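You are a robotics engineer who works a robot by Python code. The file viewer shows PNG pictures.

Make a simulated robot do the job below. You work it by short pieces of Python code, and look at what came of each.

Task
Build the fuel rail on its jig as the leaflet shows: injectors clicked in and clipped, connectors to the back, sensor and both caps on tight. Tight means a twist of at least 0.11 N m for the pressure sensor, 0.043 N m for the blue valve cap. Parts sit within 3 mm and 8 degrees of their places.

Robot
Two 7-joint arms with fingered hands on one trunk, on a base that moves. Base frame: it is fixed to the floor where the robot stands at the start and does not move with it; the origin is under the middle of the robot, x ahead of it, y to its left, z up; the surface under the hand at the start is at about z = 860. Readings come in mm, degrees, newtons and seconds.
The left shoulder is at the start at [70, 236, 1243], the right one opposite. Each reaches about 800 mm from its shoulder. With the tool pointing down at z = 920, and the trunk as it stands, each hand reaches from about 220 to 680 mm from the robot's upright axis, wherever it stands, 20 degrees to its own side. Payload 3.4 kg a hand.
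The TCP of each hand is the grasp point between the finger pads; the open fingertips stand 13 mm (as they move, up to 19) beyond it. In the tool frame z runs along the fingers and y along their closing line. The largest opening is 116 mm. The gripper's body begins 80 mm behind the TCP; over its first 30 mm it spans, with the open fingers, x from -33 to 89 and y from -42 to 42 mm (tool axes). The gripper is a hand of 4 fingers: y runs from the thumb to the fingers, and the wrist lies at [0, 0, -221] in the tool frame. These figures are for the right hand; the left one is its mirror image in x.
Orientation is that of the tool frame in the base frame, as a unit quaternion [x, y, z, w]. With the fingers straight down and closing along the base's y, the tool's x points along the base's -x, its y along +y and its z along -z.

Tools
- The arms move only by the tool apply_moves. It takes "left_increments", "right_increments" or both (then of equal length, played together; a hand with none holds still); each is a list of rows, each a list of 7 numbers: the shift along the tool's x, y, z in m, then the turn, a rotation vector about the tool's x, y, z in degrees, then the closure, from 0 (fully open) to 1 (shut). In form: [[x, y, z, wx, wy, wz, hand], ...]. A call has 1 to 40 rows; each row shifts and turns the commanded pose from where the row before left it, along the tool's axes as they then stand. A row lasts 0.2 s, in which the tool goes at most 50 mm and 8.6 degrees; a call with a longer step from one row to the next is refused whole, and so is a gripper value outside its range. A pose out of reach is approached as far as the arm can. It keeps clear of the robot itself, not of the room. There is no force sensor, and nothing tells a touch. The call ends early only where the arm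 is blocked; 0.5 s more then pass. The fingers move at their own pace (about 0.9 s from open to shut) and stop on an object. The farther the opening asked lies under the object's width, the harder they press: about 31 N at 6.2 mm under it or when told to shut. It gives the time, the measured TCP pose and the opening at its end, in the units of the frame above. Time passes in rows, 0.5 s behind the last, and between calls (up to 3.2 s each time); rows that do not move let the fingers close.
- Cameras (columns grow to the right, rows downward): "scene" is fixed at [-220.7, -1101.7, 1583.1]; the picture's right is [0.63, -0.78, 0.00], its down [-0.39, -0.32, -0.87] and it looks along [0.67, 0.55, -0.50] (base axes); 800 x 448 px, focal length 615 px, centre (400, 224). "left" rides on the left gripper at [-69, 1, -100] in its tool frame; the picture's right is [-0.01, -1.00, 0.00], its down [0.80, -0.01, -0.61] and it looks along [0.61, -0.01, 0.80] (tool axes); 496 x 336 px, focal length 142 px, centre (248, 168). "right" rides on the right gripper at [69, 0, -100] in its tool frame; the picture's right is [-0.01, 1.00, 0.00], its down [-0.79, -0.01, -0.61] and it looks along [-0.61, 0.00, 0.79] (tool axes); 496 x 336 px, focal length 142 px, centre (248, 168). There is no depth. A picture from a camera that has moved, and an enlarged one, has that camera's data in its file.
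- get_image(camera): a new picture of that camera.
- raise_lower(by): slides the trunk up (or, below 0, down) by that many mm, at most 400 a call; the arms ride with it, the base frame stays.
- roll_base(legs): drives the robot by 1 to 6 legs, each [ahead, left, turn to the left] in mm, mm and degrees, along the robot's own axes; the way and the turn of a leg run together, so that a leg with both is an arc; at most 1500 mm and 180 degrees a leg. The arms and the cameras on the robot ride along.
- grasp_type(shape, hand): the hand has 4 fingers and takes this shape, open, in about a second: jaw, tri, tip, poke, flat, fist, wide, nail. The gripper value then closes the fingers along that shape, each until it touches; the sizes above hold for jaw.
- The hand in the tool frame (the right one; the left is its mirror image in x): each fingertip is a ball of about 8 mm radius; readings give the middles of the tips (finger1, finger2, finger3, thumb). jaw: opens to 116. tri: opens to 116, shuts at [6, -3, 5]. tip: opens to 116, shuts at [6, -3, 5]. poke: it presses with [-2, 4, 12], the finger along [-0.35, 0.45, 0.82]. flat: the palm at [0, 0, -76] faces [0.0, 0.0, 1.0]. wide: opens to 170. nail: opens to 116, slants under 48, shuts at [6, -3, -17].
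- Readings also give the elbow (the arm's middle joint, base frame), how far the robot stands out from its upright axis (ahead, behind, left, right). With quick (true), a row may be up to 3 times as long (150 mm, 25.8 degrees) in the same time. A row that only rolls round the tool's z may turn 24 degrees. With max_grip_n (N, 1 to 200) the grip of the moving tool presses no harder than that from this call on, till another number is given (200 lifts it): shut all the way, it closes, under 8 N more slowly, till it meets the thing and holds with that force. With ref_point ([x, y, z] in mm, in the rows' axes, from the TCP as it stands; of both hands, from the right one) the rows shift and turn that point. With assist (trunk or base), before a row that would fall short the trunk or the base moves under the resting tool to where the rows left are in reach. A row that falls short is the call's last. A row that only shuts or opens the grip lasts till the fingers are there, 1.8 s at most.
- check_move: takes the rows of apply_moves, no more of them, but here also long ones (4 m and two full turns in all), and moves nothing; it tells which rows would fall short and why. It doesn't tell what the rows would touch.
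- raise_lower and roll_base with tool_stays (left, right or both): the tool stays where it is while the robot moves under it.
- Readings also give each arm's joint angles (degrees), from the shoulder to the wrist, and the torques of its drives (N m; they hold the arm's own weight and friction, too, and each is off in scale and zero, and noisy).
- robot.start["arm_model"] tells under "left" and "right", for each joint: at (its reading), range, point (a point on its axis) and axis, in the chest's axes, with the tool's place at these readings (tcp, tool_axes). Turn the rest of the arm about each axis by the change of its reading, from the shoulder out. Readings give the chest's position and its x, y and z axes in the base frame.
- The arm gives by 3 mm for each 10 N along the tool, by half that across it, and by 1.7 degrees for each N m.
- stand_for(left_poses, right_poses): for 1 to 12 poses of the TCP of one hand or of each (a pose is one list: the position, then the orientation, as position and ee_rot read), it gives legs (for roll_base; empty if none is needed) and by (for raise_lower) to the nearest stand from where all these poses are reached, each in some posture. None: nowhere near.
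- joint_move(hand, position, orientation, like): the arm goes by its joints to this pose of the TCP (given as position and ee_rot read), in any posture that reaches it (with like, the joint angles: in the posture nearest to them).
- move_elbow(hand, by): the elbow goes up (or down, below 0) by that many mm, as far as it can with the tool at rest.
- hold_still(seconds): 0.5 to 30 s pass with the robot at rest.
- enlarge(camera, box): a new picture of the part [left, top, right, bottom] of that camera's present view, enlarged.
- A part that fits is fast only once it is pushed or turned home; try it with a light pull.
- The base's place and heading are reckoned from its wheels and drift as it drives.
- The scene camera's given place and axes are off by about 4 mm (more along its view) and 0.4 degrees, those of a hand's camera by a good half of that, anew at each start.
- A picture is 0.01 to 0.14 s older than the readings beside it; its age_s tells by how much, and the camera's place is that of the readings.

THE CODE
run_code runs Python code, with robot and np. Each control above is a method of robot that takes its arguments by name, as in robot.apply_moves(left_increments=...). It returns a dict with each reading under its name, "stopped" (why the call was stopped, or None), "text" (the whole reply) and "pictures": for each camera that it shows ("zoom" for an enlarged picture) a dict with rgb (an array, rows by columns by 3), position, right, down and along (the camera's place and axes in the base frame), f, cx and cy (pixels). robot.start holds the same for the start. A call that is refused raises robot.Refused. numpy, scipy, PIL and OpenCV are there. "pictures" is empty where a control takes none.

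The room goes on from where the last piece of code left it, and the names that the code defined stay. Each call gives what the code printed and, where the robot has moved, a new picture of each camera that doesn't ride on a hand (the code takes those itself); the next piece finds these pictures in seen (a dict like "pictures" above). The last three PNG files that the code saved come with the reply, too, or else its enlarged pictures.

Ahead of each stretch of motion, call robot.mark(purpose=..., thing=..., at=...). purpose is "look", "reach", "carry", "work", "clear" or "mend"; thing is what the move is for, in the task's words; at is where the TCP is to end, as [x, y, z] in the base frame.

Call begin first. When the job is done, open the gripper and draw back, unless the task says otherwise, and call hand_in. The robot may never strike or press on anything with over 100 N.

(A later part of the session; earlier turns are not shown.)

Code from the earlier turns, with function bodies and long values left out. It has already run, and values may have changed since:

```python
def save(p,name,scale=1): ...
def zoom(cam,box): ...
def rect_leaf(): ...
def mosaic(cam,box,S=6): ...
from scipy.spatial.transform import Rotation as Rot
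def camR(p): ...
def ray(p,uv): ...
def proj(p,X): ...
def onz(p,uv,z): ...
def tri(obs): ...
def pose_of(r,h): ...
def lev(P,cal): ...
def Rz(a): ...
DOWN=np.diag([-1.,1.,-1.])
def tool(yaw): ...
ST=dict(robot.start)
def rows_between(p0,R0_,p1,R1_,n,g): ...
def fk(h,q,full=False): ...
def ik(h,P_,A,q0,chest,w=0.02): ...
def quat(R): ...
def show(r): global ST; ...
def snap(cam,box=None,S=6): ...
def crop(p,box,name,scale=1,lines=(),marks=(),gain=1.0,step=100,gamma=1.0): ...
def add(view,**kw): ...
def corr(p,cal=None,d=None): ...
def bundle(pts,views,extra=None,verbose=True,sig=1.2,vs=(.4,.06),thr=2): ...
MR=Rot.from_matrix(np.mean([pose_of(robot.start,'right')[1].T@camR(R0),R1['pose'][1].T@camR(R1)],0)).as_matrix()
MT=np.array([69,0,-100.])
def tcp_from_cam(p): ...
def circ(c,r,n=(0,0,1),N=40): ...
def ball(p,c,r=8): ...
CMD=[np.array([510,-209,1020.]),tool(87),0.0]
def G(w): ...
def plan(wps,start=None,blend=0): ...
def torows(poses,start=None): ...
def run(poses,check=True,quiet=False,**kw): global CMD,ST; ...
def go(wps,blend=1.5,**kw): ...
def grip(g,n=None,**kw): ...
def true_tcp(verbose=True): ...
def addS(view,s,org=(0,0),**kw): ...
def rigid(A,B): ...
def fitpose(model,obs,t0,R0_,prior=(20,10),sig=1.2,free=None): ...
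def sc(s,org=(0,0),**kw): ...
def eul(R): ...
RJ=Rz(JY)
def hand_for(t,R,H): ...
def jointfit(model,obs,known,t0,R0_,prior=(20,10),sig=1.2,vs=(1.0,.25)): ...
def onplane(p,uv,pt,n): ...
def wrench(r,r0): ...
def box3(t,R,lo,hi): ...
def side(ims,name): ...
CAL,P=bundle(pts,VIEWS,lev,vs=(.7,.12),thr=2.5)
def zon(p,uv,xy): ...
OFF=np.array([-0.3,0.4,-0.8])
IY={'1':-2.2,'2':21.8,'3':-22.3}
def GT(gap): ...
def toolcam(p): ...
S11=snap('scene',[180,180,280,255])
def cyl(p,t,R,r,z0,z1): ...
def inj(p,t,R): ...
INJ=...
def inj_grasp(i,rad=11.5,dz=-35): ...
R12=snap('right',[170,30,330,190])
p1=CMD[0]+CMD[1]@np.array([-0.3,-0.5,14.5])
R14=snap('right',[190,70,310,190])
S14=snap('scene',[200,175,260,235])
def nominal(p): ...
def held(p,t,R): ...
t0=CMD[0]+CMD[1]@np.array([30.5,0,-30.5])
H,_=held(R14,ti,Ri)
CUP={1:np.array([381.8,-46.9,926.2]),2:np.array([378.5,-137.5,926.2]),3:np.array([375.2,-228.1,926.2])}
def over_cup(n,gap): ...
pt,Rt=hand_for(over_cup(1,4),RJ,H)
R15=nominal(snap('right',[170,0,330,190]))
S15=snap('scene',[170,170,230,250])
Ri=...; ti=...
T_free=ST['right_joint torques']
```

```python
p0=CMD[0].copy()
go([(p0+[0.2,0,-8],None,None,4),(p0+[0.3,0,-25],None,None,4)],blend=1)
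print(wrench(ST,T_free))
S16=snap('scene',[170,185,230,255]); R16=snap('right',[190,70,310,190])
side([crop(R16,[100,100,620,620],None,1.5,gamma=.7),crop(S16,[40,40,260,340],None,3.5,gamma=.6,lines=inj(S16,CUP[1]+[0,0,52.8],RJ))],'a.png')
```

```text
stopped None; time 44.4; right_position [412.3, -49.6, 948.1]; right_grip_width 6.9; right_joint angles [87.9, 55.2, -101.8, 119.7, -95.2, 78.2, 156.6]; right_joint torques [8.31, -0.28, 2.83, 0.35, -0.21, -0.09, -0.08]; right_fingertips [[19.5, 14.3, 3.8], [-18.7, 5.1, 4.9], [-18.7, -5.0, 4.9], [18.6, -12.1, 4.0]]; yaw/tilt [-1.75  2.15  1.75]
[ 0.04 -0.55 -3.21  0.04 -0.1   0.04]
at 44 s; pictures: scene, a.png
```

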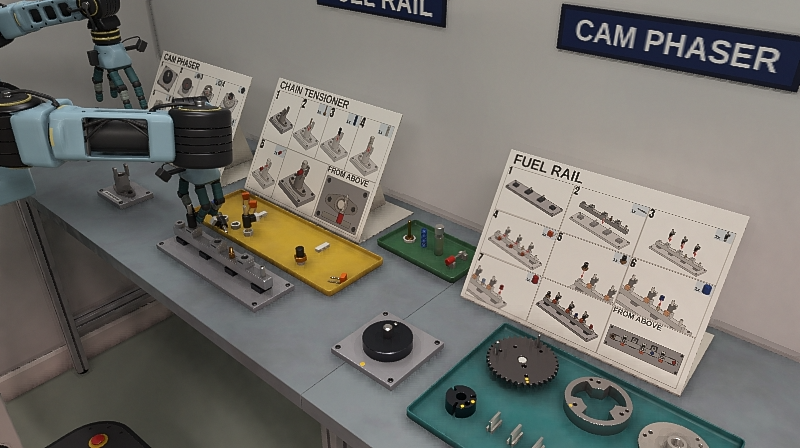

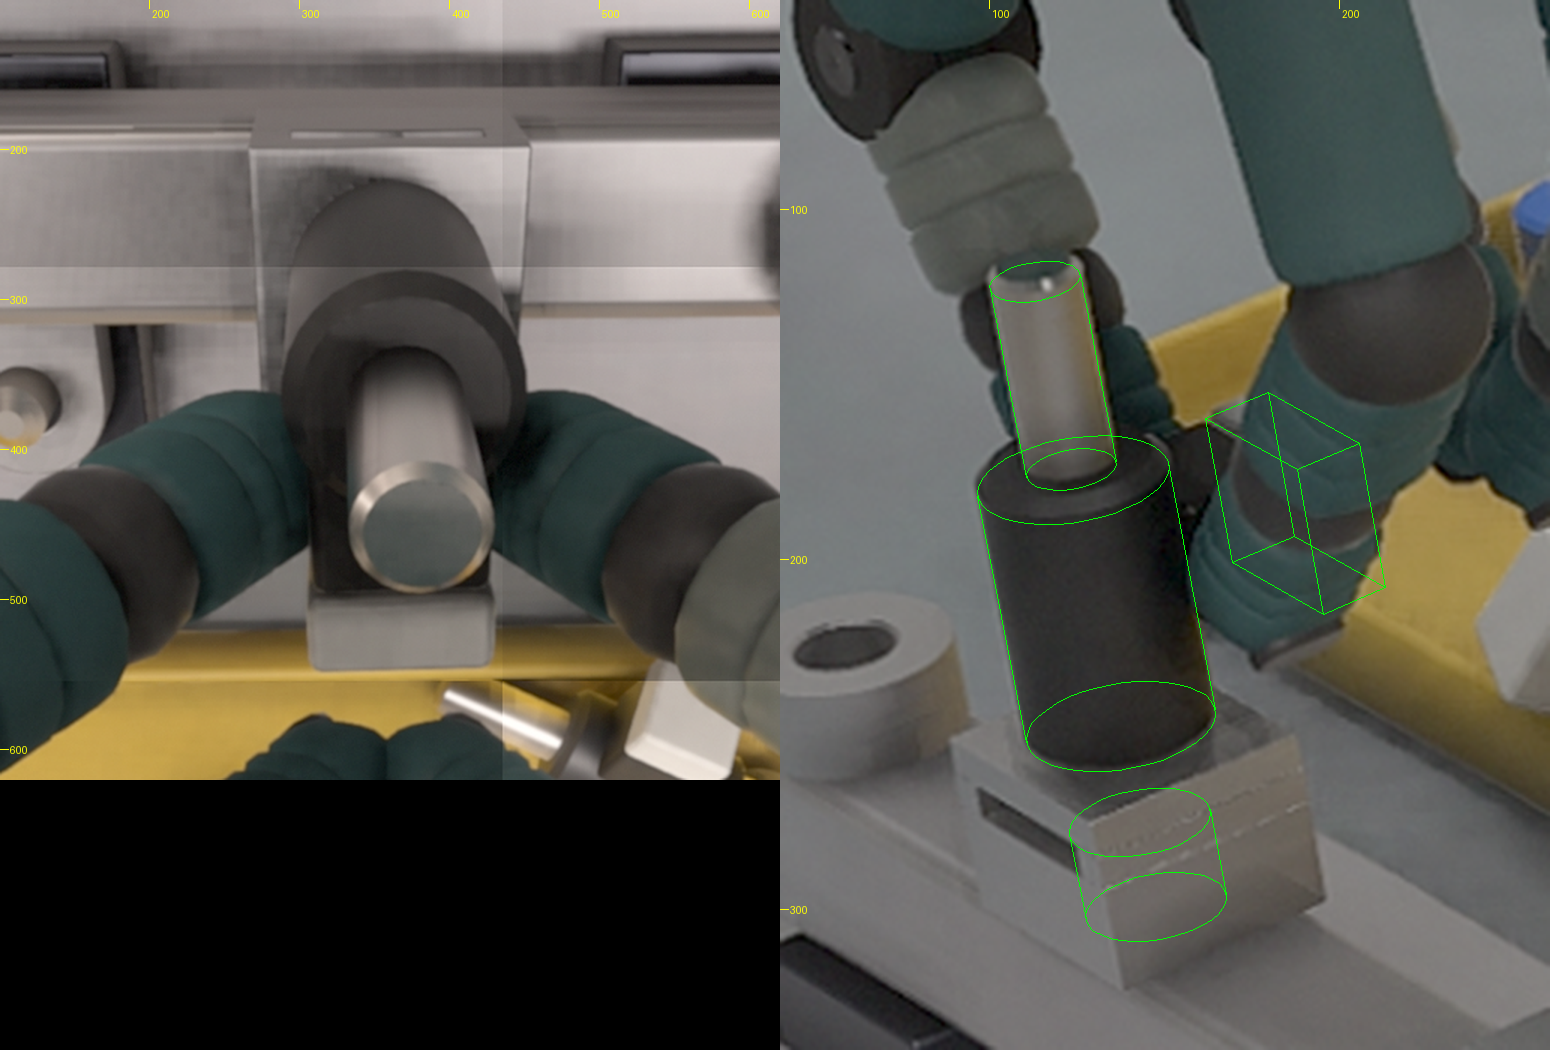

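```python
robot.mark(purpose='work',thing='second injector',at=list(CMD[0]-[0,0,1]))
p1=CMD[0].copy()
run([(p1,CMD[1],1.),(p1-[0,0,1.5],CMD[1],1.),(p1-[0,0,3],CMD[1],1.),(p1-[0,0,4.5],CMD[1],1.)],max_grip_n=18)
print(wrench(ST,T_free))
S17=snap('scene',[170,185,230,255]); R17=snap('right',[190,70,310,190])
side([crop(R17,[100,100,620,620],None,1.5,gamma=.7),crop(S17,[40,40,260,340],None,3.5,gamma=.6,lines=inj(S17,CUP[1]+[0,0,52.8],RJ))],'a.png')
```

```text
stopped None; time 45.6; right_position [413.6, -49.6, 945.6]; right_grip_width 7.7; right_joint angles [89.3, 54.8, -103.6, 119.1, -94.4, 77.2, 156.3]; right_joint torques [6.37, 0.37, 1.13, 0.46, -0.57, -0.49, -0.1]; right_fingertips [[18.9, 14.2, 3.3], [-19.1, 5.5, 4.1], [-18.9, -4.6, 4.7], [20.0, -12.6, 2.9]]; yaw/tilt [-1.76  2.49  1.76]
[  0.65  -0.67 -10.62   0.31  -0.39   0.04]
at 46 s; pictures: scene, a.png
```

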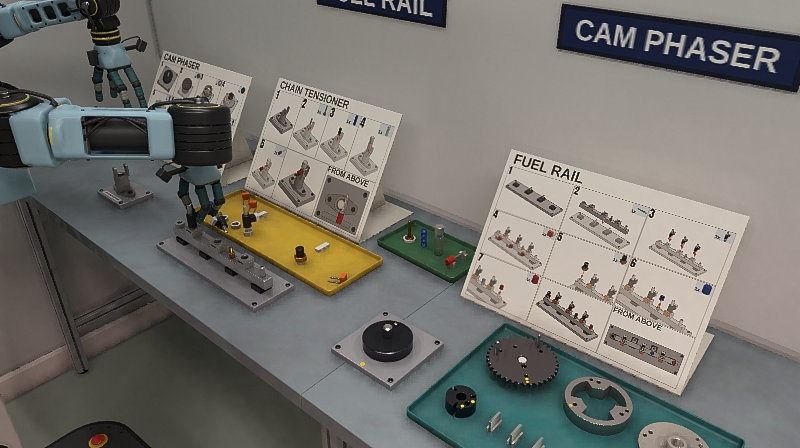

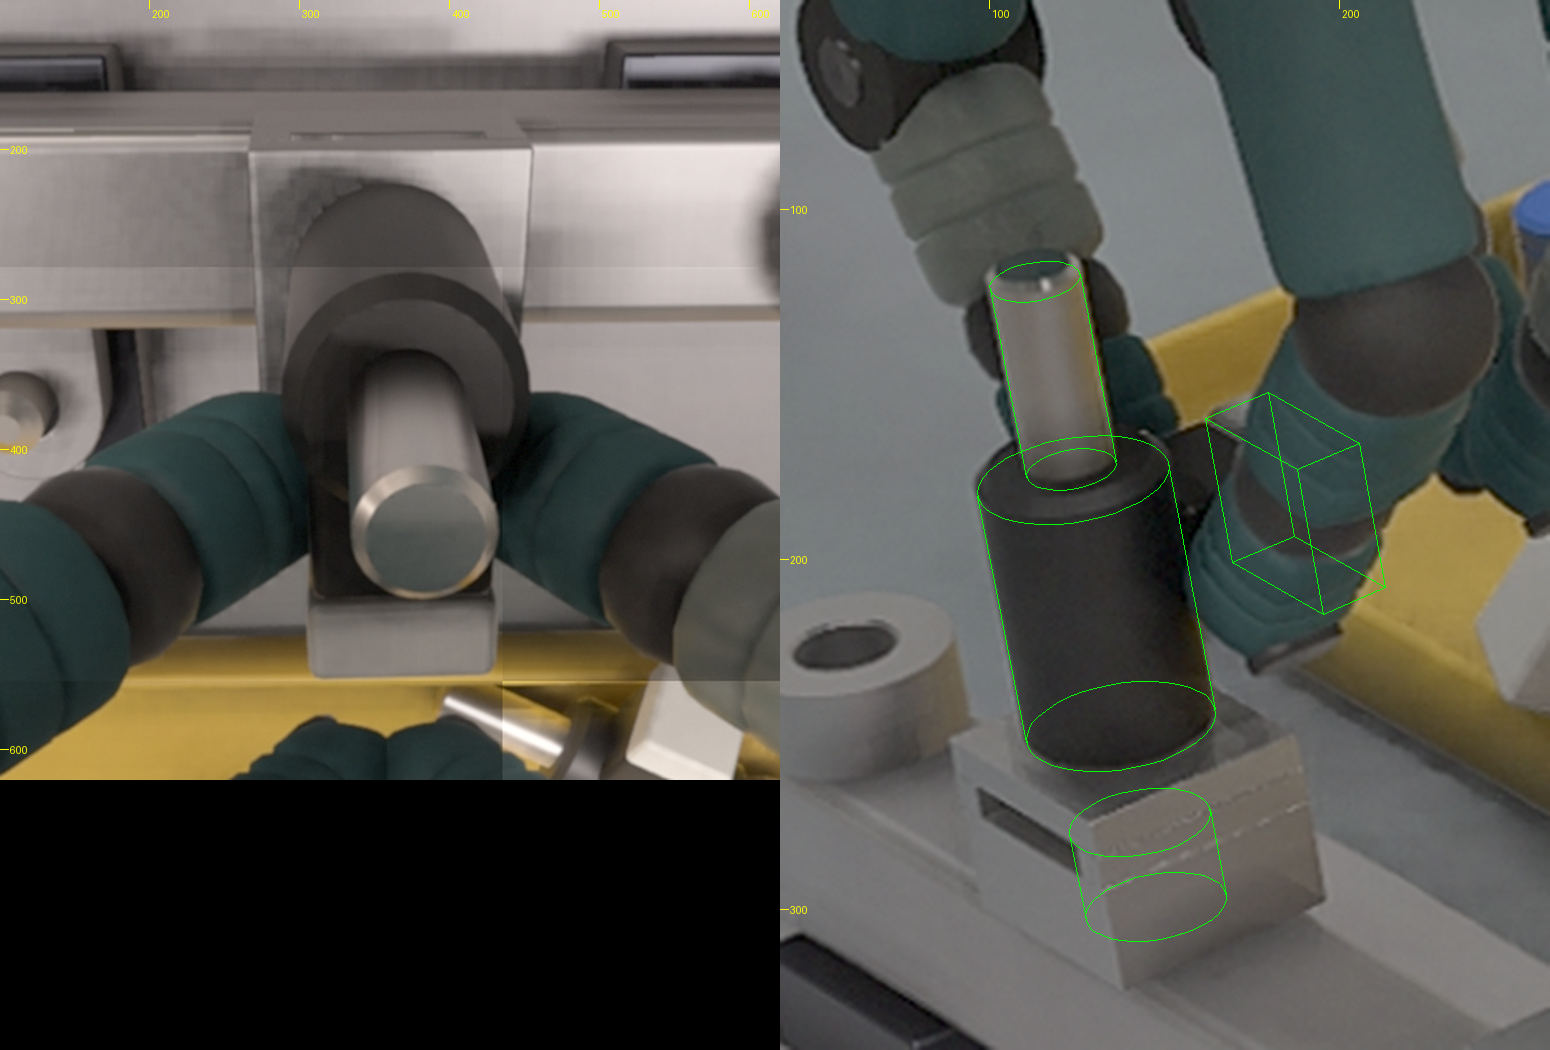

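```python
go([(p1+[0,0,2.5],None,None,2.5)],blend=0)
print(wrench(ST,T_free))
S18=snap('scene',[170,185,230,255]); R18=snap('right',[190,70,310,190])
side([crop(R18,[100,100,620,620],None,1.5,gamma=.7),crop(S18,[40,40,260,340],None,3.5,gamma=.6,lines=inj(S18,CUP[1]+[0,0,52.8],RJ))],'a.png')
```

```text
stopped None; time 46.5; right_position [413.0, -49.7, 948.1]; right_grip_width 7.9; right_joint angles [89.4, 54.9, -103.4, 119.6, -94.5, 77.5, 156.7]; right_joint torques [10.5, 0.52, 4.42, 0.63, -0.39, -0.3, -0.04]; right_fingertips [[18.9, 14.2, 3.3], [-19.1, 5.5, 4.1], [-18.9, -4.6, 4.7], [18.7, -12.2, 3.9]]; yaw/tilt [-1.75  2.38  1.64]
[ 0.43 -1.39  2.05  0.29 -0.31 -0.02]
at 47 s; pictures: scene, a.png
```

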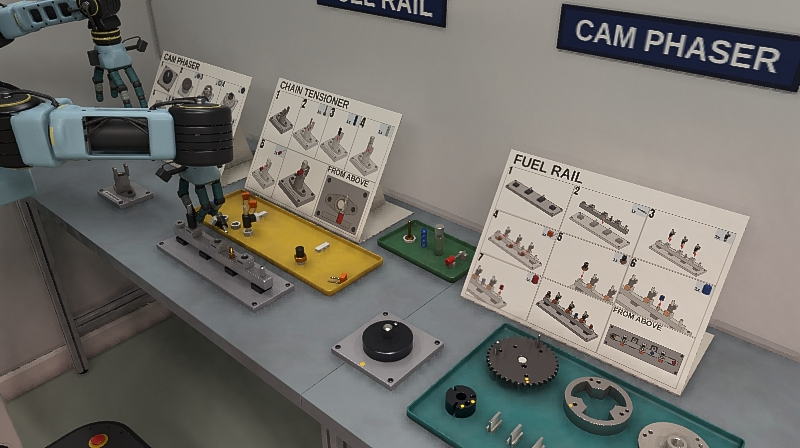

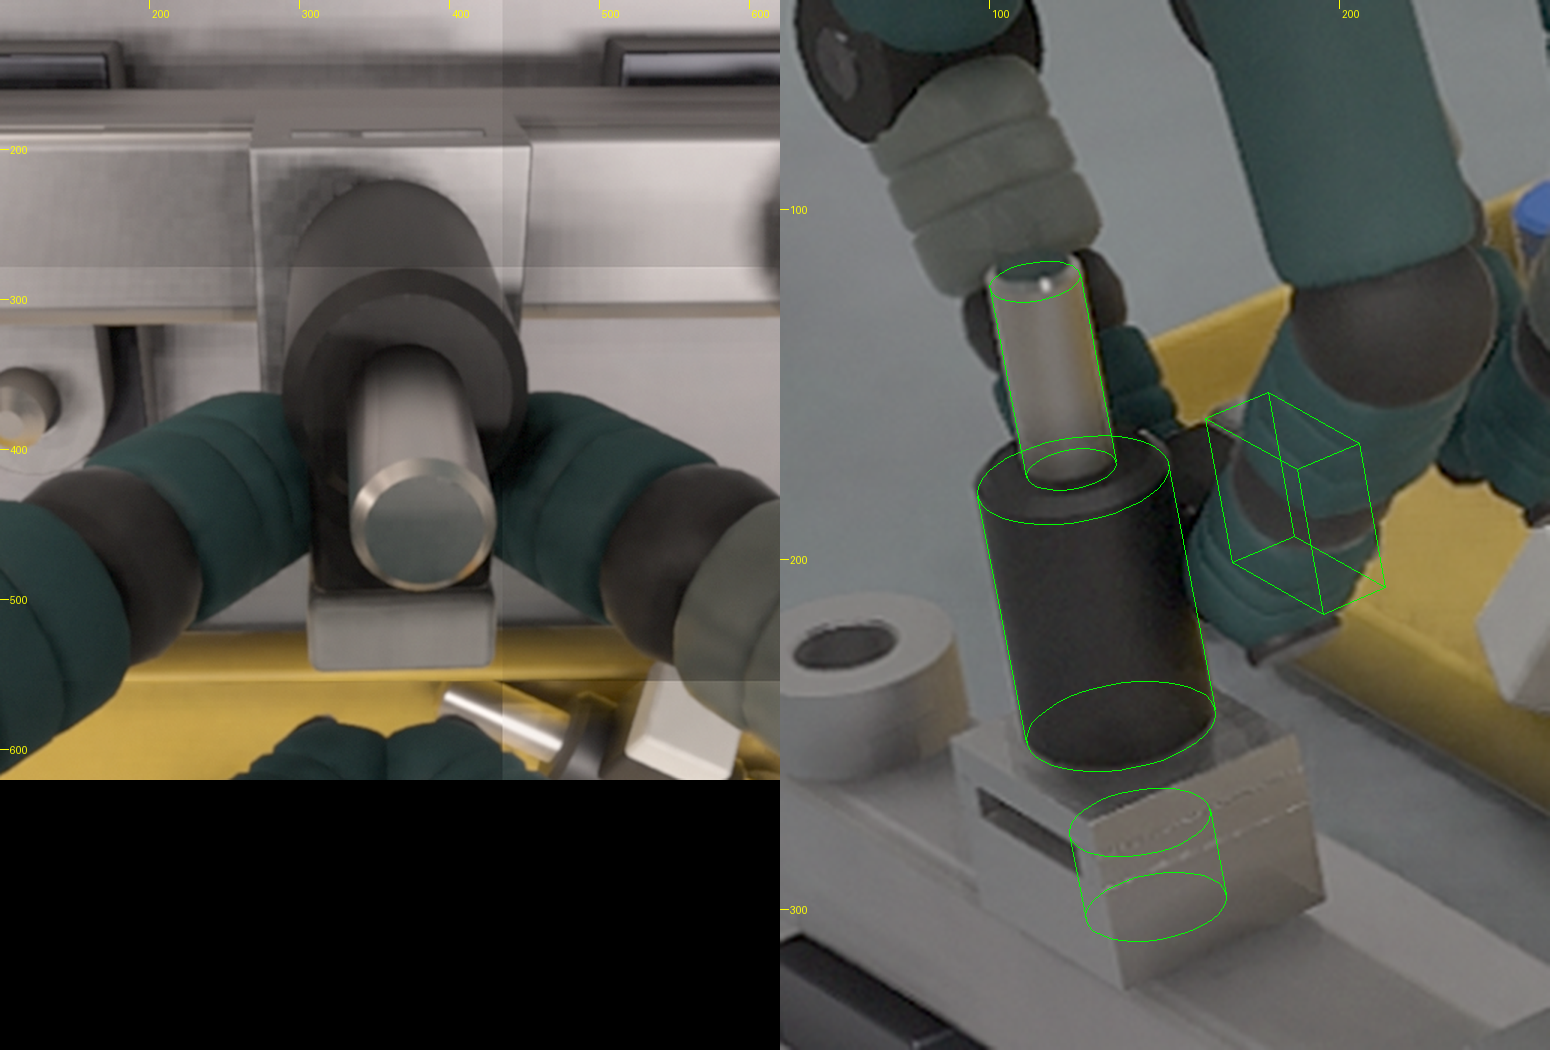

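```python
go([(p1+[0,0,4.5],None,None,2)],blend=0)
print(wrench(ST,T_free))
S19=snap('scene',[170,185,230,255]); R19=snap('right',[190,70,310,190])
side([crop(R19,[100,100,620,620],None,1.5,gamma=.7),crop(S19,[40,40,260,400],None,3,gamma=.6,lines=inj(S19,CUP[1]+[0,0,52.8],RJ)+box3(CUP[1],RJ,(-12,-13,-20),(12,13,0)))],'a.png')
```

```text
stopped None; time 47.1; right_position [413.6, -48.8, 948.8]; right_grip_width 7.8; right_joint angles [89.6, 55.0, -103.4, 119.8, -94.6, 77.6, 156.9]; right_joint torques [11.24, 0.15, 5.36, 1.1, 0.08, -0.3, -0.03]; right_fingertips [[18.9, 14.2, 3.3], [-19.1, 5.5, 4.1], [-18.9, -4.6, 4.7], [18.7, -12.2, 3.9]]; yaw/tilt [-1.75  2.15  1.75]
[-0.86 -0.65  6.    0.3  -0.19 -0.03]
at 47 s; pictures: scene, a.png
```

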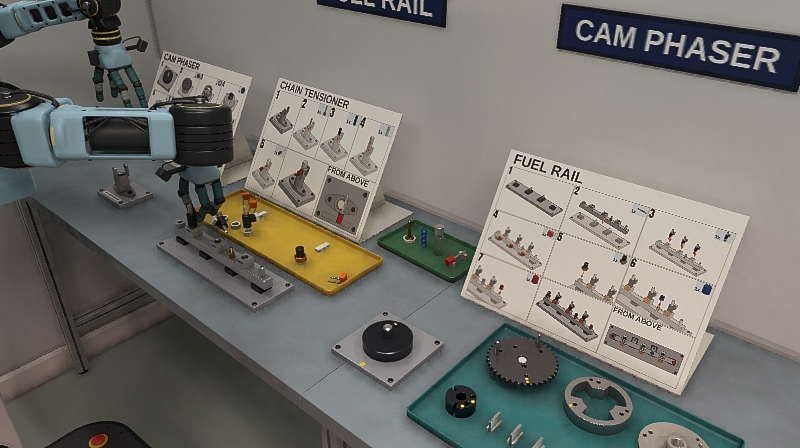

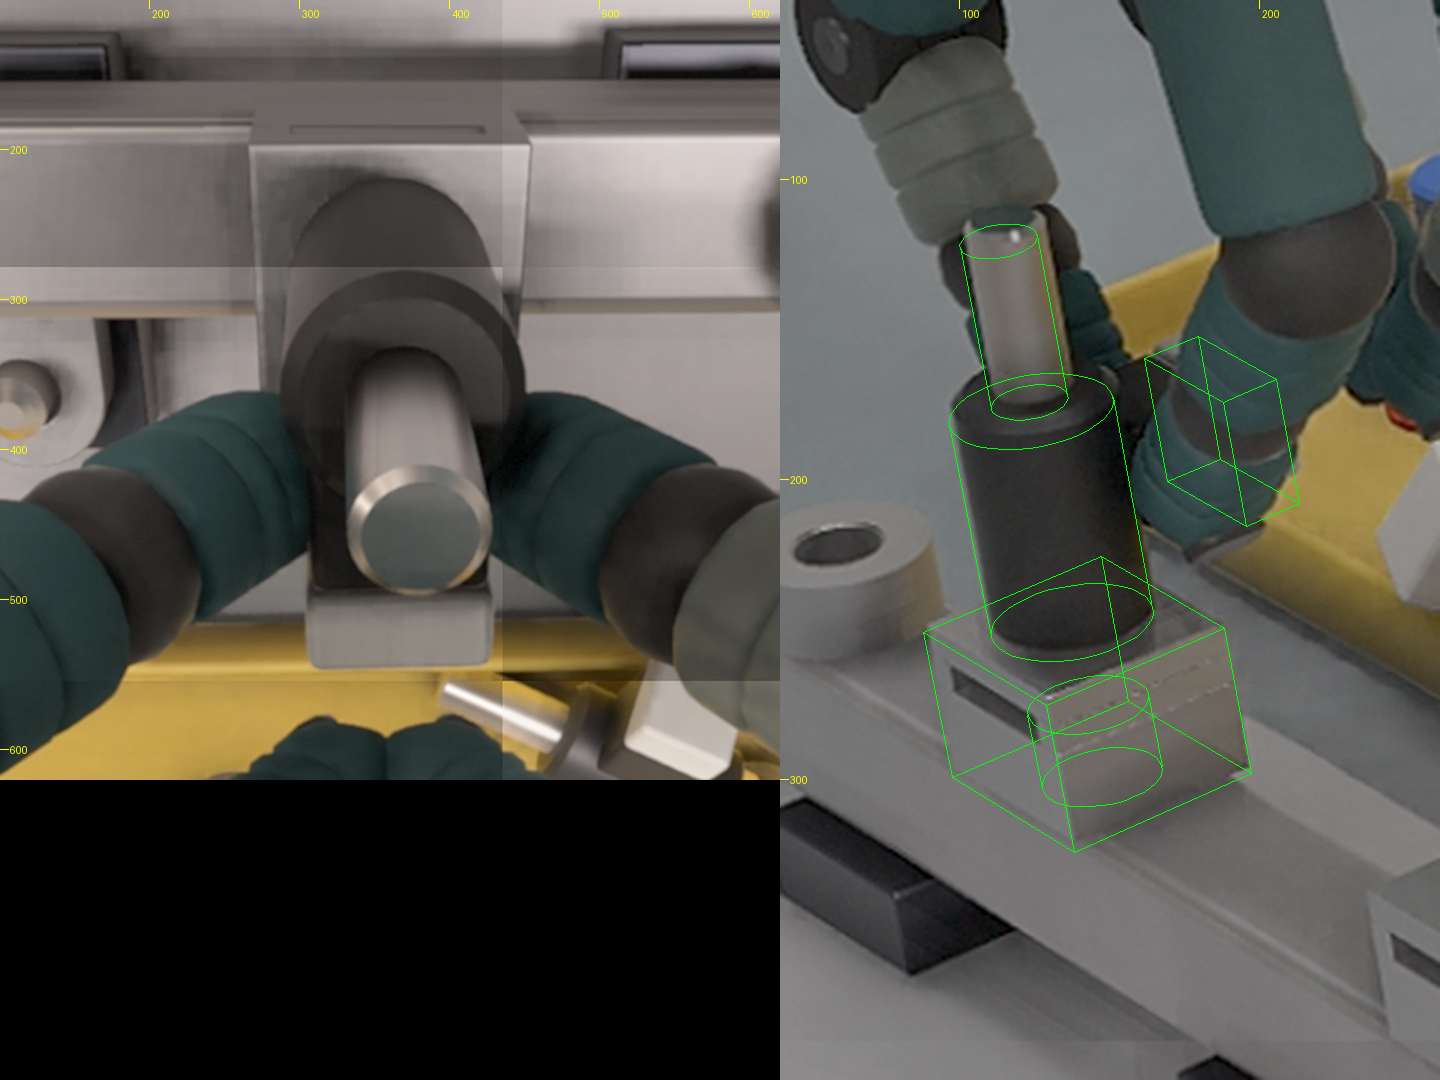

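```python
run([(p1+[0,0,2],CMD[1],1.),(p1+[0,0,-0.5],CMD[1],1.),(p1+[0,0,-0.5],CMD[1],1.)],quiet=True)
robot.mark(purpose='clear',thing='second injector',at=list(p1+[0,0,25]))
run([(p1+[0,0,0.5],CMD[1],G(20)),(p1+[0,0,1],CMD[1],G(30))]+plan([(p1+[2,0,24],None,G(30),12)],start=(p1+[0,0,1],CMD[1],G(30)),blend=0),quiet=True)
pi_,Rt=inj_grasp('3'); print(pi_)
robot.mark(purpose='reach',thing='third injector',at=list(pi_))
go([(p1+[35,-5,35],None,None,25),(pi_+[0,0,55]-OFF,Rt,G(28),28,7),(pi_+[0,0,14]-OFF,Rt,G(28),14)],blend=2); true_tcp()
R20=nominal(snap('right',[190,60,310,190])); 
S20=snap('scene',[165,180,265,280])
side([crop(R20,[0,0,720,780],None,1.2,lines=inj(R20,P['I3'],Rz(IY['3'])),gamma=.7),crop(S20,[0,0,600,600],None,1.6,gamma=.7,lines=box3(CUP[1],RJ,(-12,-13,-20),(12,13,0)))],'a.png')
```

```text
[525.95 -88.04 907.37]
stopped None; time 52.1; right_position [526.0, -87.9, 922.4]; right_grip_width 27.7; right_joint angles [87.7, 45.6, -103.6, 91.7, -92.1, 74.7, 158.8]; right_joint torques [11.58, -0.06, 4.06, 0.36, -0.1, -0.13, -0.07]; right_fingertips [[19.0, 22.7, 5.5], [-19.1, 21.8, 4.9], [-18.9, -21.9, 5.4], [18.5, -22.7, 4.7]]; yaw/tilt [-22.15   0.09   0.13]
tcp [526.25 -88.23 921.64] minus cmd [ 0.    0.21 -0.53] rot err [0.04 0.13 0.08]
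at 52 s; pictures: scene, a.png
```

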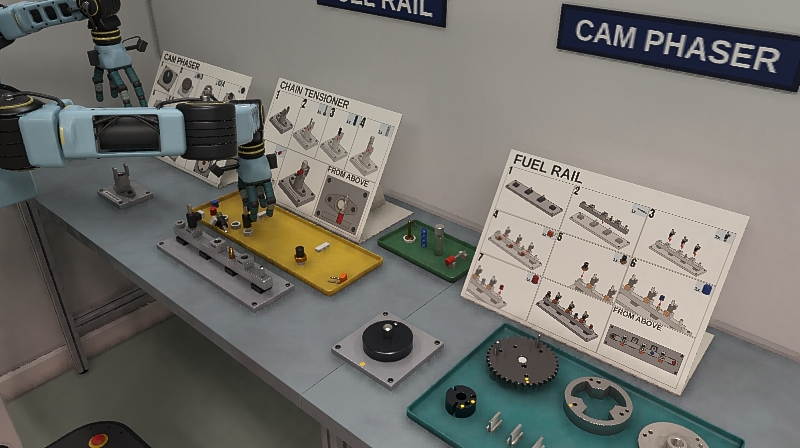

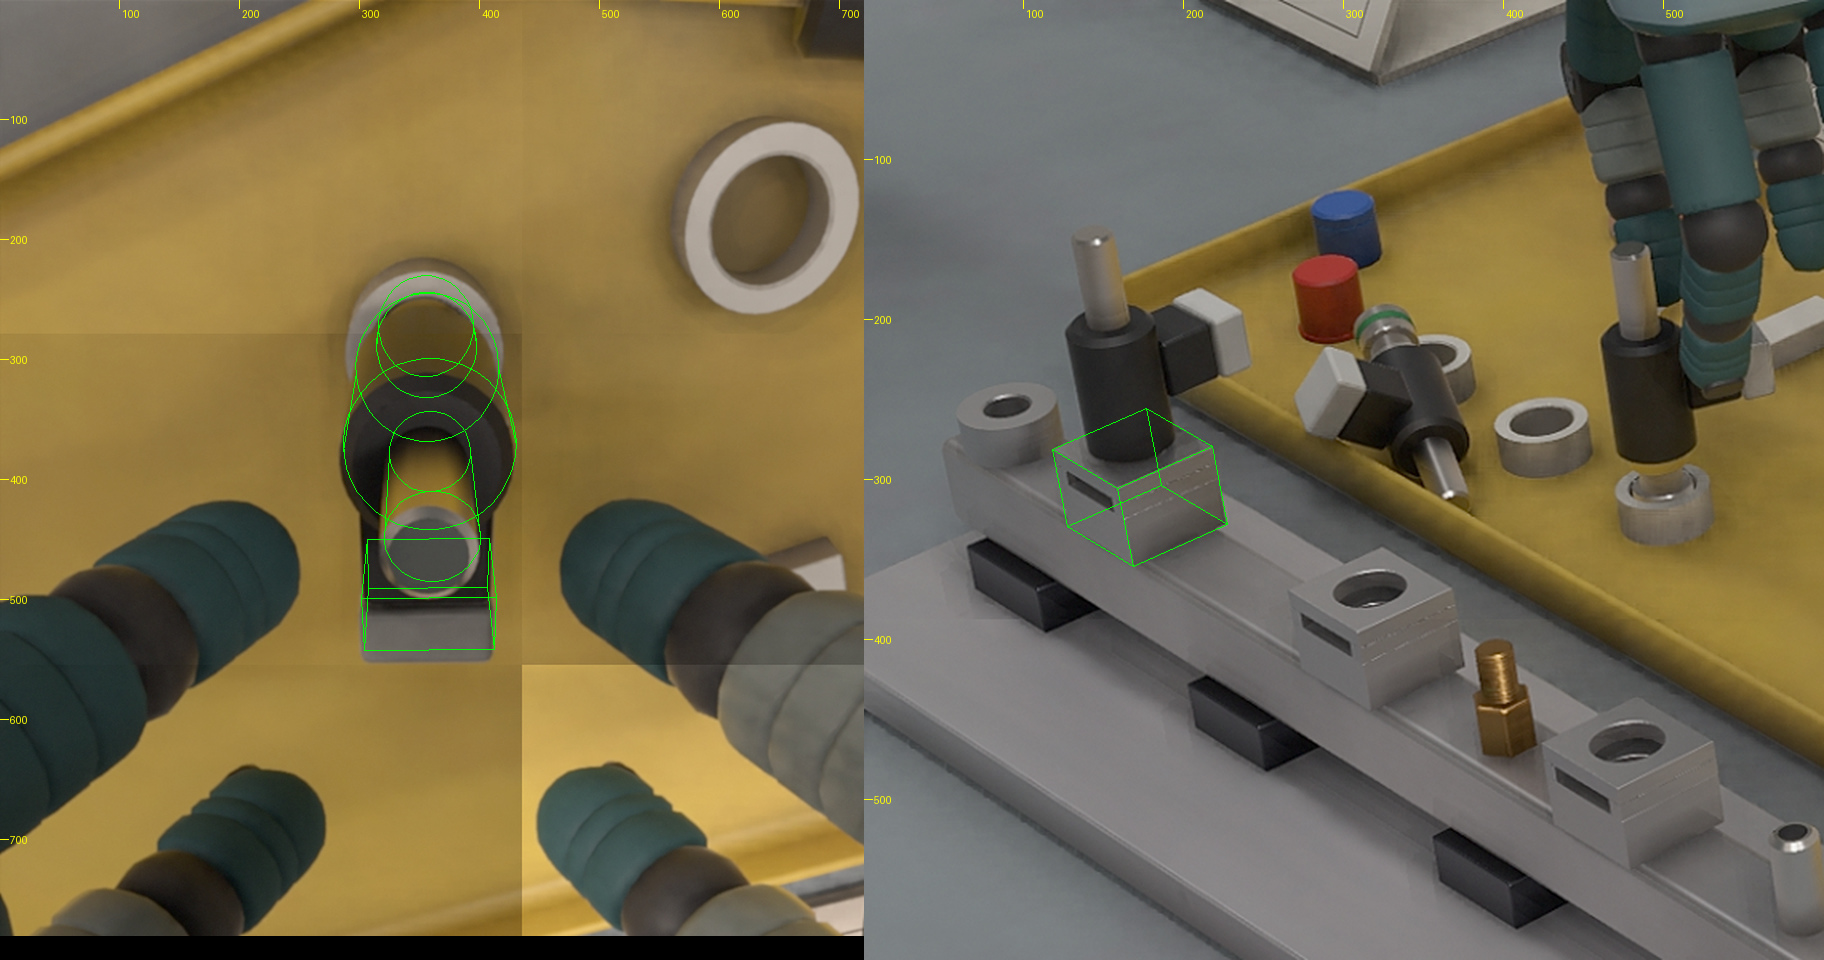

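```python
p1=CMD[0]+CMD[1]@np.array([-1.0,-1.2,14.3])
go([(p1,None,G(24),7)],blend=1,quiet=True)
r=grip(1.0,n=10,quiet=True); run([tuple(CMD)]*2,check=False)
robot.mark(purpose='carry',thing='third injector',at=[409,-139,950])
go([(p1+[0,0,12],None,None,6),(p1+[0,0,24],None,None,10)],blend=1)
R21=nominal(snap('right',[190,70,310,190])); 
S21=snap('scene',[220,180,280,240]); side([crop(R21,[0,0,720,720],None,1.2,gamma=.7),crop(S21,[0,0,360,360],None,2.4,gamma=.7)],'a.png')
```

```text
stopped None; time 55.3; right_position [527.3, -90.1, 908.8]; right_grip_width 10.1; right_joint angles [86.2, 45.1, -104.1, 90.5, -93.0, 73.1, 158.5]; right_joint torques [12.07, 0.39, 4.27, 0.53, -0.06, -0.02, -0.08]; right_fingertips [[18.4, 13.8, 4.4], [-18.7, 5.8, 4.5], [-18.6, -5.2, 4.1], [19.3, -12.7, 3.7]]; yaw/tilt [-22.15   0.09   0.13]
stopped None; time 56.8; right_position [526.7, -90.0, 931.2]; right_grip_width 10.0; right_joint angles [88.3, 46.2, -102.8, 92.2, -91.8, 75.8, 158.6]; right_joint torques [12.43, -0.13, 4.47, 0.03, 0.07, 0.04, -0.12]; right_fingertips [[18.4, 13.8, 4.4], [-18.7, 5.8, 4.5], [-18.6, -5.2, 4.1], [19.3, -12.7, 3.7]]; yaw/tilt [-22.15  -0.02   0.11]
at 57 s; pictures: scene, a.png
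```

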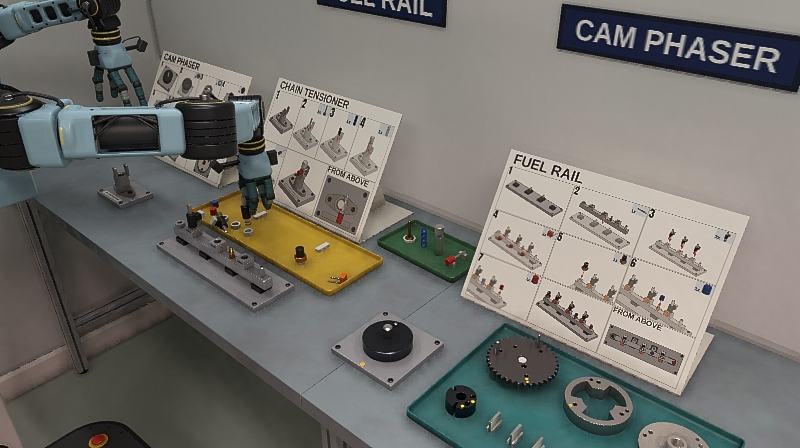

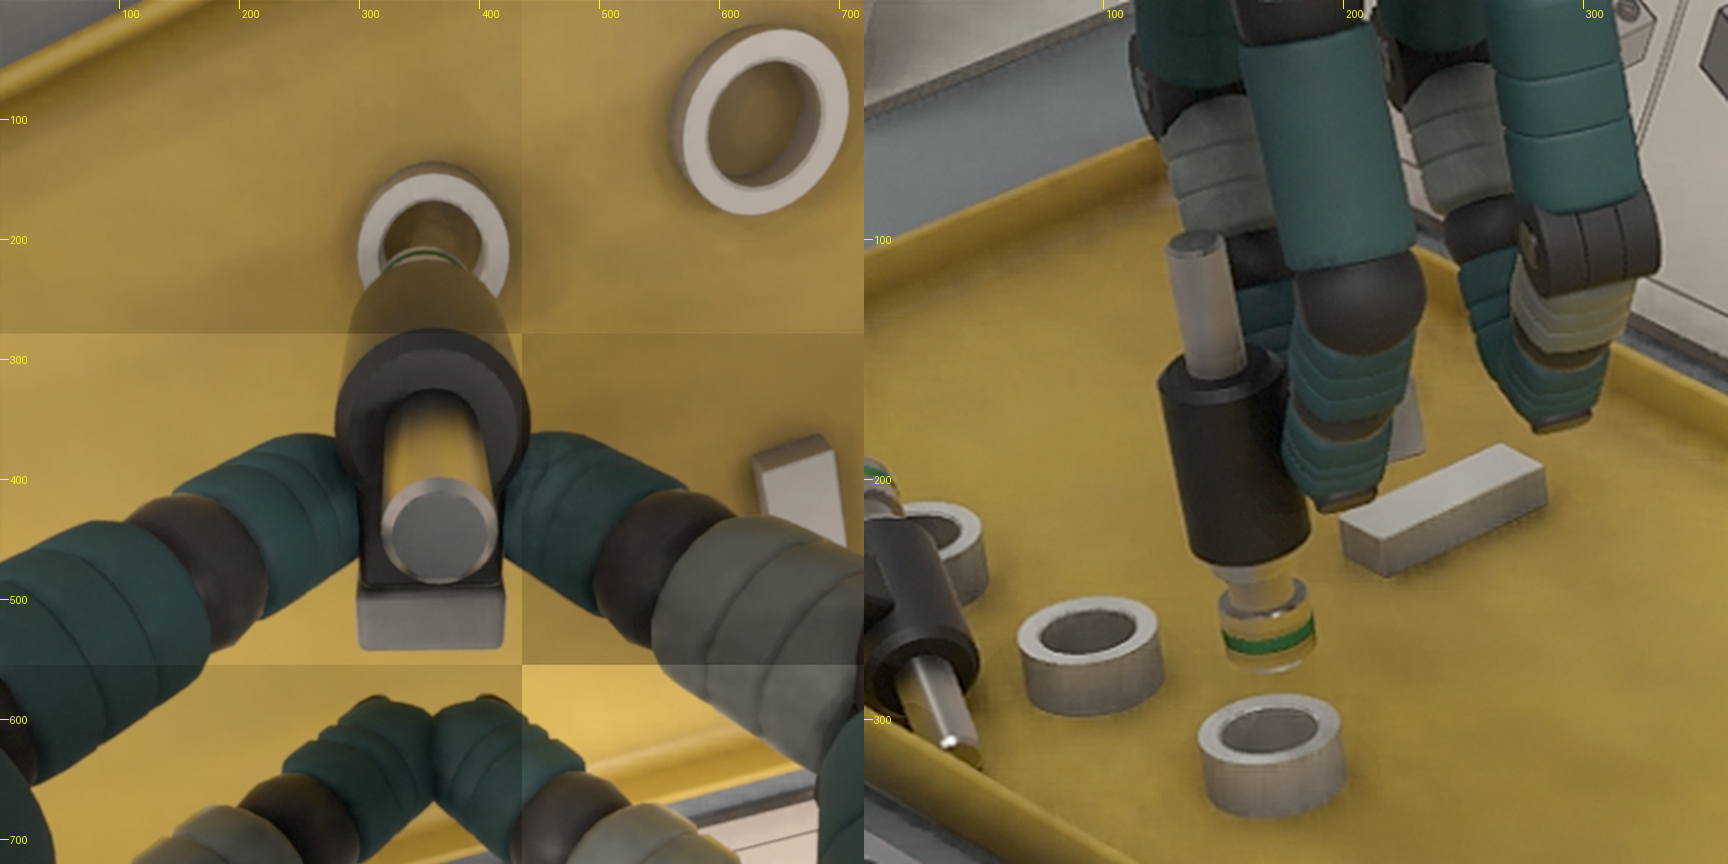

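```python
t0=CMD[0]+CMD[1]@np.array([30.5,0,-30.5])
ti,Ri=jointfit(INJ,[(R21,sc(1.2,top=(440,534),bt=(433,428),om=(357,650),op=(506,650),im=(357,589),ip=(504,589))),(S21,sc(2.4,(-864/2.4,0),top=(1195,243),bt=(1221,367),bot=(1270,647)))],[],t0,Rz(-22),vs=(.6,.15))
H,_=held(R21,ti,Ri); print(ti,eul(Ri),H[0],eul(DOWN@H[1]))
pt,Rt=hand_for(over_cup(2,4),RJ,H); print(pt,eul(Rt@DOWN.T))
robot.mark(purpose='carry',thing='third injector',at=list(pt-[0,0,25]))
go([(CMD[0]+[-5,0,42],None,None,20),(pt+[25,5,16]-OFF,Rt,None,25,5),(pt+[0,0,12]-OFF,Rt,None,15),(pt-OFF,Rt,None,8)],blend=2)
T_free=ST['right_joint torques']
R22=nominal(snap('right',[170,0,330,190])); 
S22=snap('scene',[195,190,255,270]); side([crop(R22,[150,450,810,1000],None,1.3,gamma=.7),crop(S22,[0,60,300,420],None,2.4,gamma=.7,lines=inj(S22,over_cup(2,4),RJ))],'a.png')
```

```text
fit rms px 1.43 {}
 cam delta [-0.25 -0.27 -1.06  0.04  0.07 -0.01]
[495.88 -77.32 962.66] [-22.71  -2.22  -1.04] [ 32.83   0.28 -32.37] [-0.45 -2.52 -0.25]
[ 409.86 -138.54  969.92] [-1.66  2.51  0.32]
stopped None; time 59.6; right_position [410.3, -139.6, 970.8]; right_grip_width 10.0; right_joint angles [94.5, 70.8, -104.5, 121.6, -92.1, 81.7, 142.6]; right_joint torques [7.93, -0.07, 3.68, 0.93, -0.06, -0.1, -0.05]; right_fingertips [[18.4, 13.8, 4.4], [-18.7, 5.8, 4.5], [-18.6, -5.2, 4.1], [19.3, -12.7, 3.7]]; yaw/tilt [-1.73  2.63  0.38]
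at 60 s; pictures: scene, a.png
```

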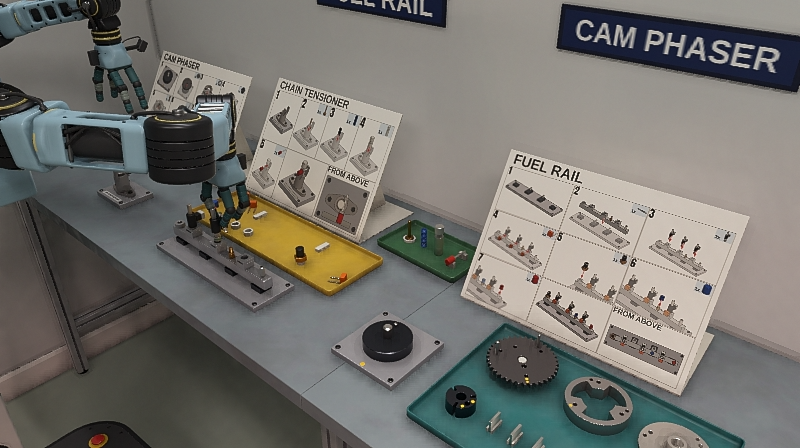

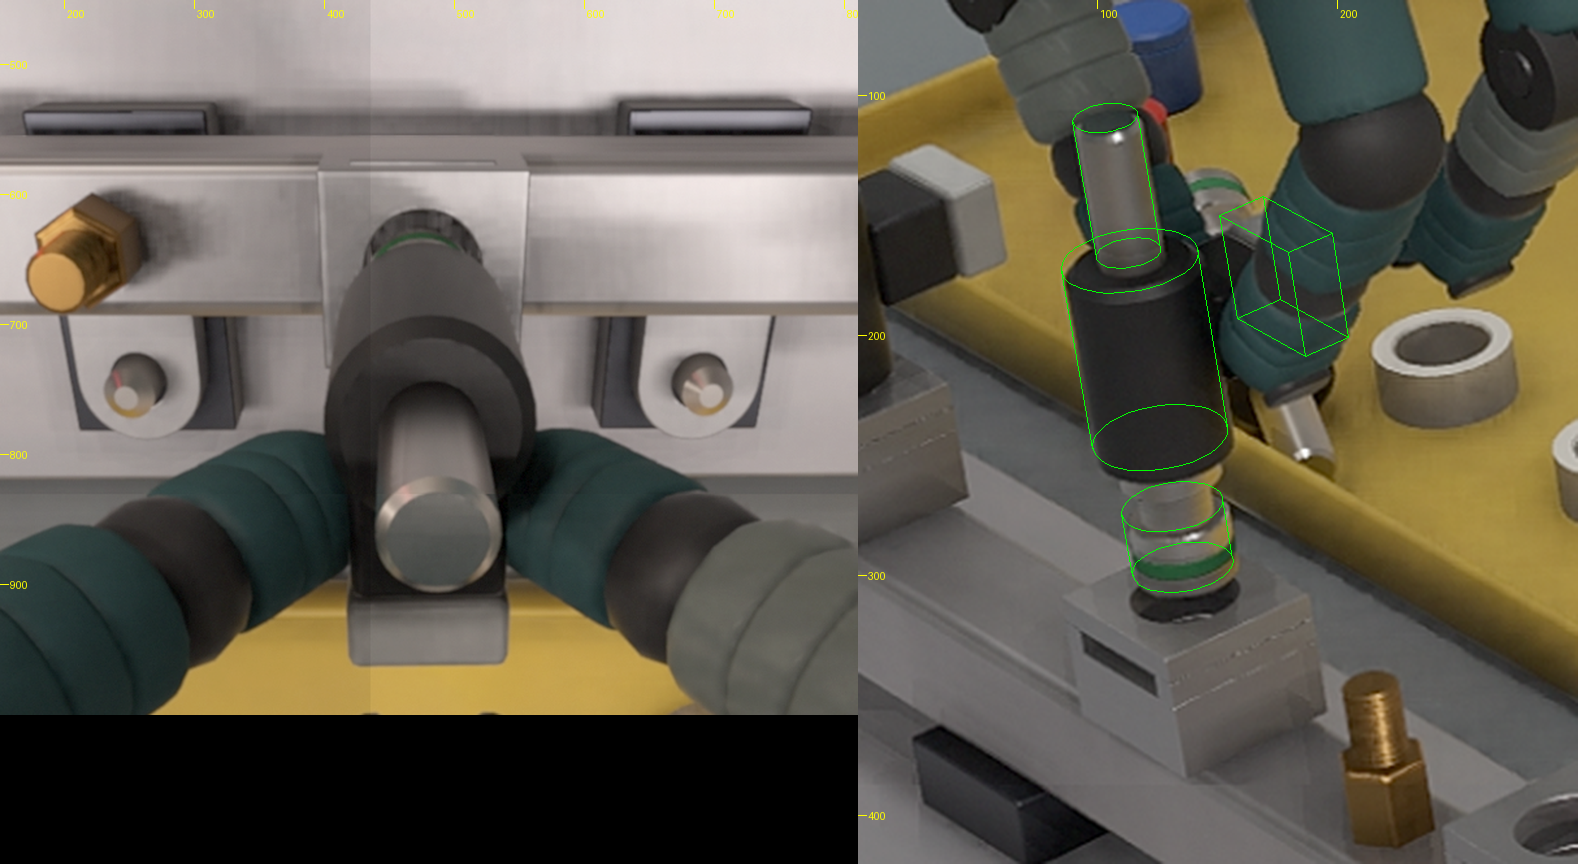

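```python
p0=CMD[0]+[-0.7,0.1,0]
go([(p0+[0,0,-2],None,None,2),(p0+[0,0,-22],None,None,4.5)],blend=.5,quiet=True)
robot.mark(purpose='work',thing='third injector',at=list(p0-[0,0,23]))
run([(p0-[0,0,z],CMD[1],1.) for z in(24,26,27.5)],max_grip_n=18)
print(wrench(ST,T_free))
S23=snap('scene',[195,195,255,270])
run([(p0-[0,0,z],CMD[1],1.) for z in(24.5,21.5,19)])
print(wrench(ST,T_free))
S24=snap('scene',[195,195,255,270])
L_=inj(S23,CUP[2]+[0,0,54],RJ)[:8]+box3(CUP[2],RJ,(-12,-13,-20),(12,13,0))
side([crop(s_,[40,80,260,400],None,3,gamma=.6,lines=L_) for s_ in(S23,S24)],'a.png')
```

```text
stopped None; time 62.3; right_position [409.6, -138.8, 947.7]; right_grip_width 10.5; right_joint angles [91.4, 69.8, -105.8, 120.4, -94.7, 78.7, 142.6]; right_joint torques [5.33, -1.22, 1.55, 0.83, 0.18, -0.6, -0.1]; right_fingertips [[18.6, 13.1, 3.9], [-19.3, 4.5, 2.8], [-18.3, -4.8, 2.4], [19.2, -12.4, 2.6]]; yaw/tilt [-1.61  2.63  0.38]
[ 1.09  2.65 -8.69 -0.03  0.2   0.05]
stopped None; time 63.3; right_position [411.3, -138.7, 949.9]; right_grip_width 10.4; right_joint angles [91.7, 70.2, -105.4, 120.9, -94.6, 79.0, 142.9]; right_joint torques [10.36, 0.13, 5.43, 0.98, -0.09, -0.1, -0.05]; right_fingertips [[19.2, 13.1, 4.3], [-19.3, 4.5, 2.8], [-18.3, -4.8, 2.4], [19.2, -12.4, 2.6]]; yaw/tilt [-1.61  2.4   0.38]
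[ 0.26 -0.44  6.67  0.07 -0.02 -0.  ]
at 63 s; pictures: scene, a.png
```

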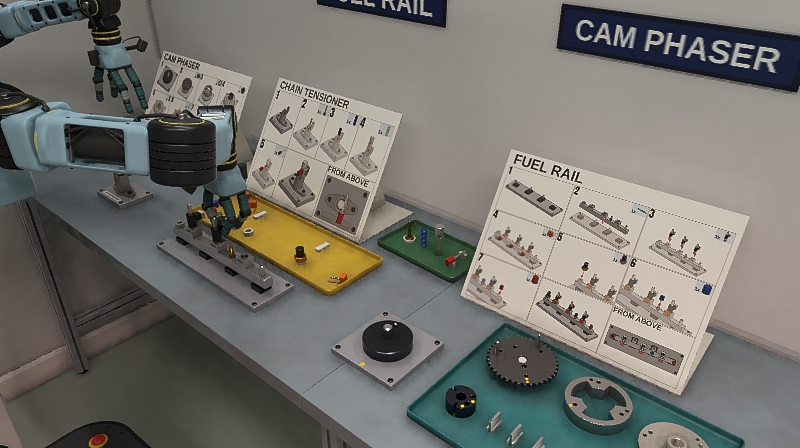

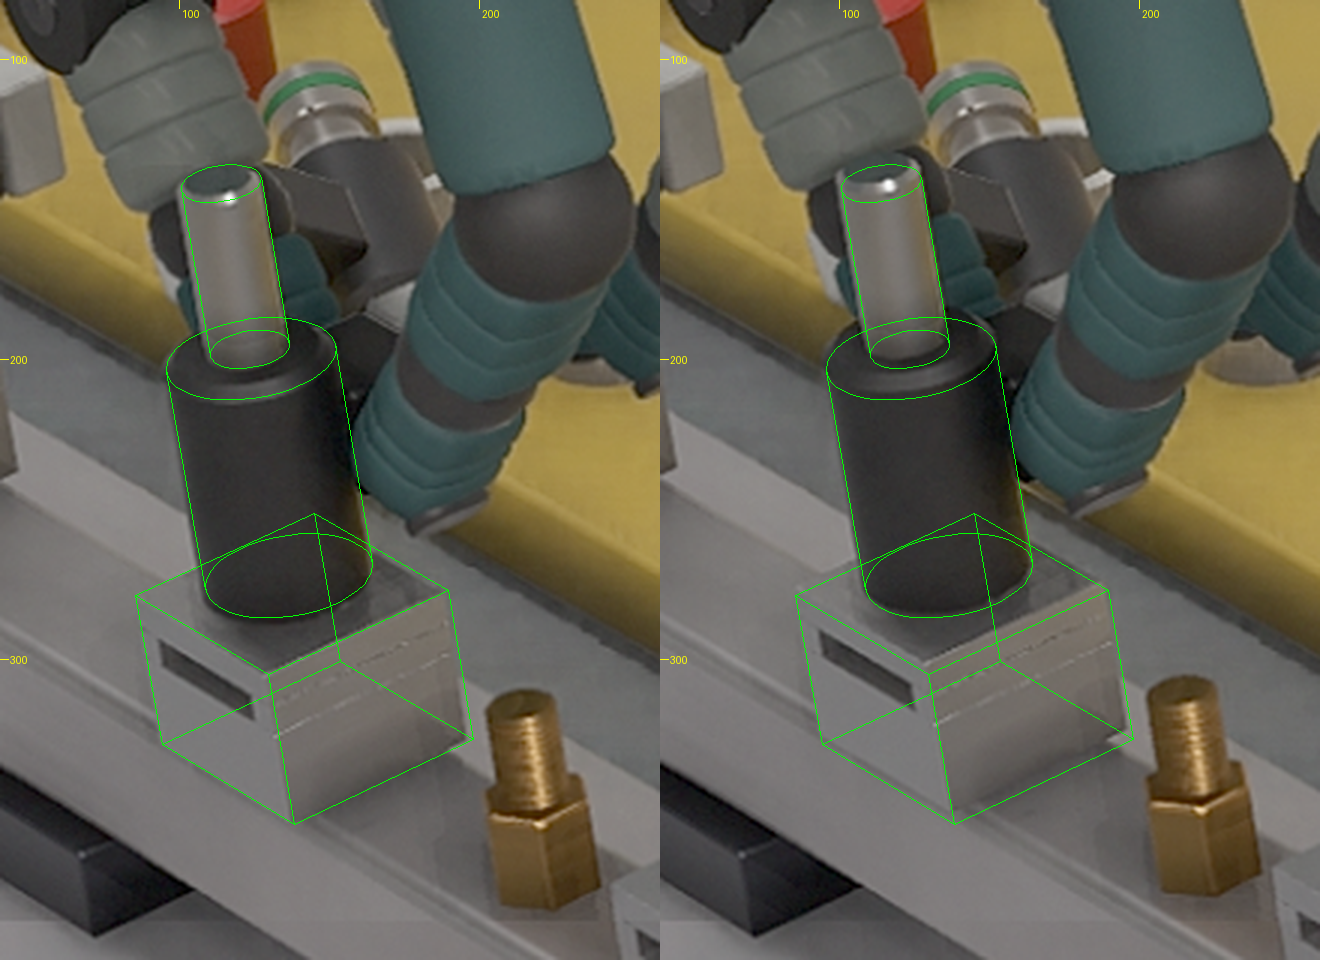

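```python
run([(p0-[0,0,z],CMD[1],1.) for z in(21.5,24,24)],quiet=True)
p1=CMD[0].copy()
robot.mark(purpose='clear',thing='third injector',at=list(p1+[0,0,25]))
run([(p1+[0,0,1],CMD[1],G(20)),(p1+[0,0,1.5],CMD[1],G(30))]+plan([(p1+[2,0,24],None,G(30),12),(p1+[30,10,45],None,G(36),20)],start=(p1+[0,0,1.5],CMD[1],G(30)),blend=1))
S25=snap('scene',[165,180,265,280])
R12['d']=np.zeros(6)
a0=np.array([-.3,-.95,-.19]);c0=np.array([-.78,.2,.57]);a0/=np.linalg.norm(a0);c0-=a0*(a0@c0);c0/=np.linalg.norm(c0)
INJ.update(bb=(0,0,-52.3))
tF,RF=jointfit(INJ,[(R12,sc(1.2,top=(603,256),bb=(858,597),bot=(944,712),op=(935,258),opb=(1007,365),omb=(960,428),om=(880,312),im=(833,363),imb=(910,466))),(S11,sc(2.2,top=(616,692),bt=(581,616),om=(461,530),omb=(439,477),opb=(393,548),im=(495,537),imb=(474,483)))],[(R12,sc(1.2,I2=(574,763)))],np.array([475,-42,869.]),np.stack([c0,np.cross(a0,c0),a0],1),vs=(1,.2))
print(tF,RF)
side([crop(R12,[430,150,900,680],None,1.8,lines=inj(R12,tF,RF),gamma=.7),crop(S25,[0,60,440,440],None,2.4,lines=inj(S25,tF,RF),gamma=.7)],'a.png')
```

```text
stopped None; time 67.1; right_position [440.1, -130.4, 991.1]; right_grip_width 35.9; right_joint angles [94.8, 65.2, -100.8, 115.2, -88.8, 84.6, 141.5]; right_joint torques [9.39, -0.98, 4.11, 0.23, -0.01, -0.05, -0.05]; right_fingertips [[19.0, 26.5, 5.0], [-19.0, 25.9, 5.1], [-19.1, -26.4, 4.6], [19.1, -25.8, 3.2]]; yaw/tilt [-1.61  2.63  0.38]
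fit rms px 4.30 {'bb': [-2.4, -3.1], 'op': [-3.1, -1.0], 'opb': [5.0, 13.2], 'omb': [7.1, 10.1], 'im': [-4.2, -4.1], 'imb': [4.2, 12.2], 'top': [-0.9, 4.1]}
 cam delta [-1.19  1.11  0.95 -0.05 -0.16  0.06]
[465.72 -37.87 868.4 ] [[-0.81 -0.42 -0.41]
 [ 0.24  0.39 -0.89]
 [ 0.54 -0.82 -0.21]]
at 67 s; pictures: scene, a.png
```

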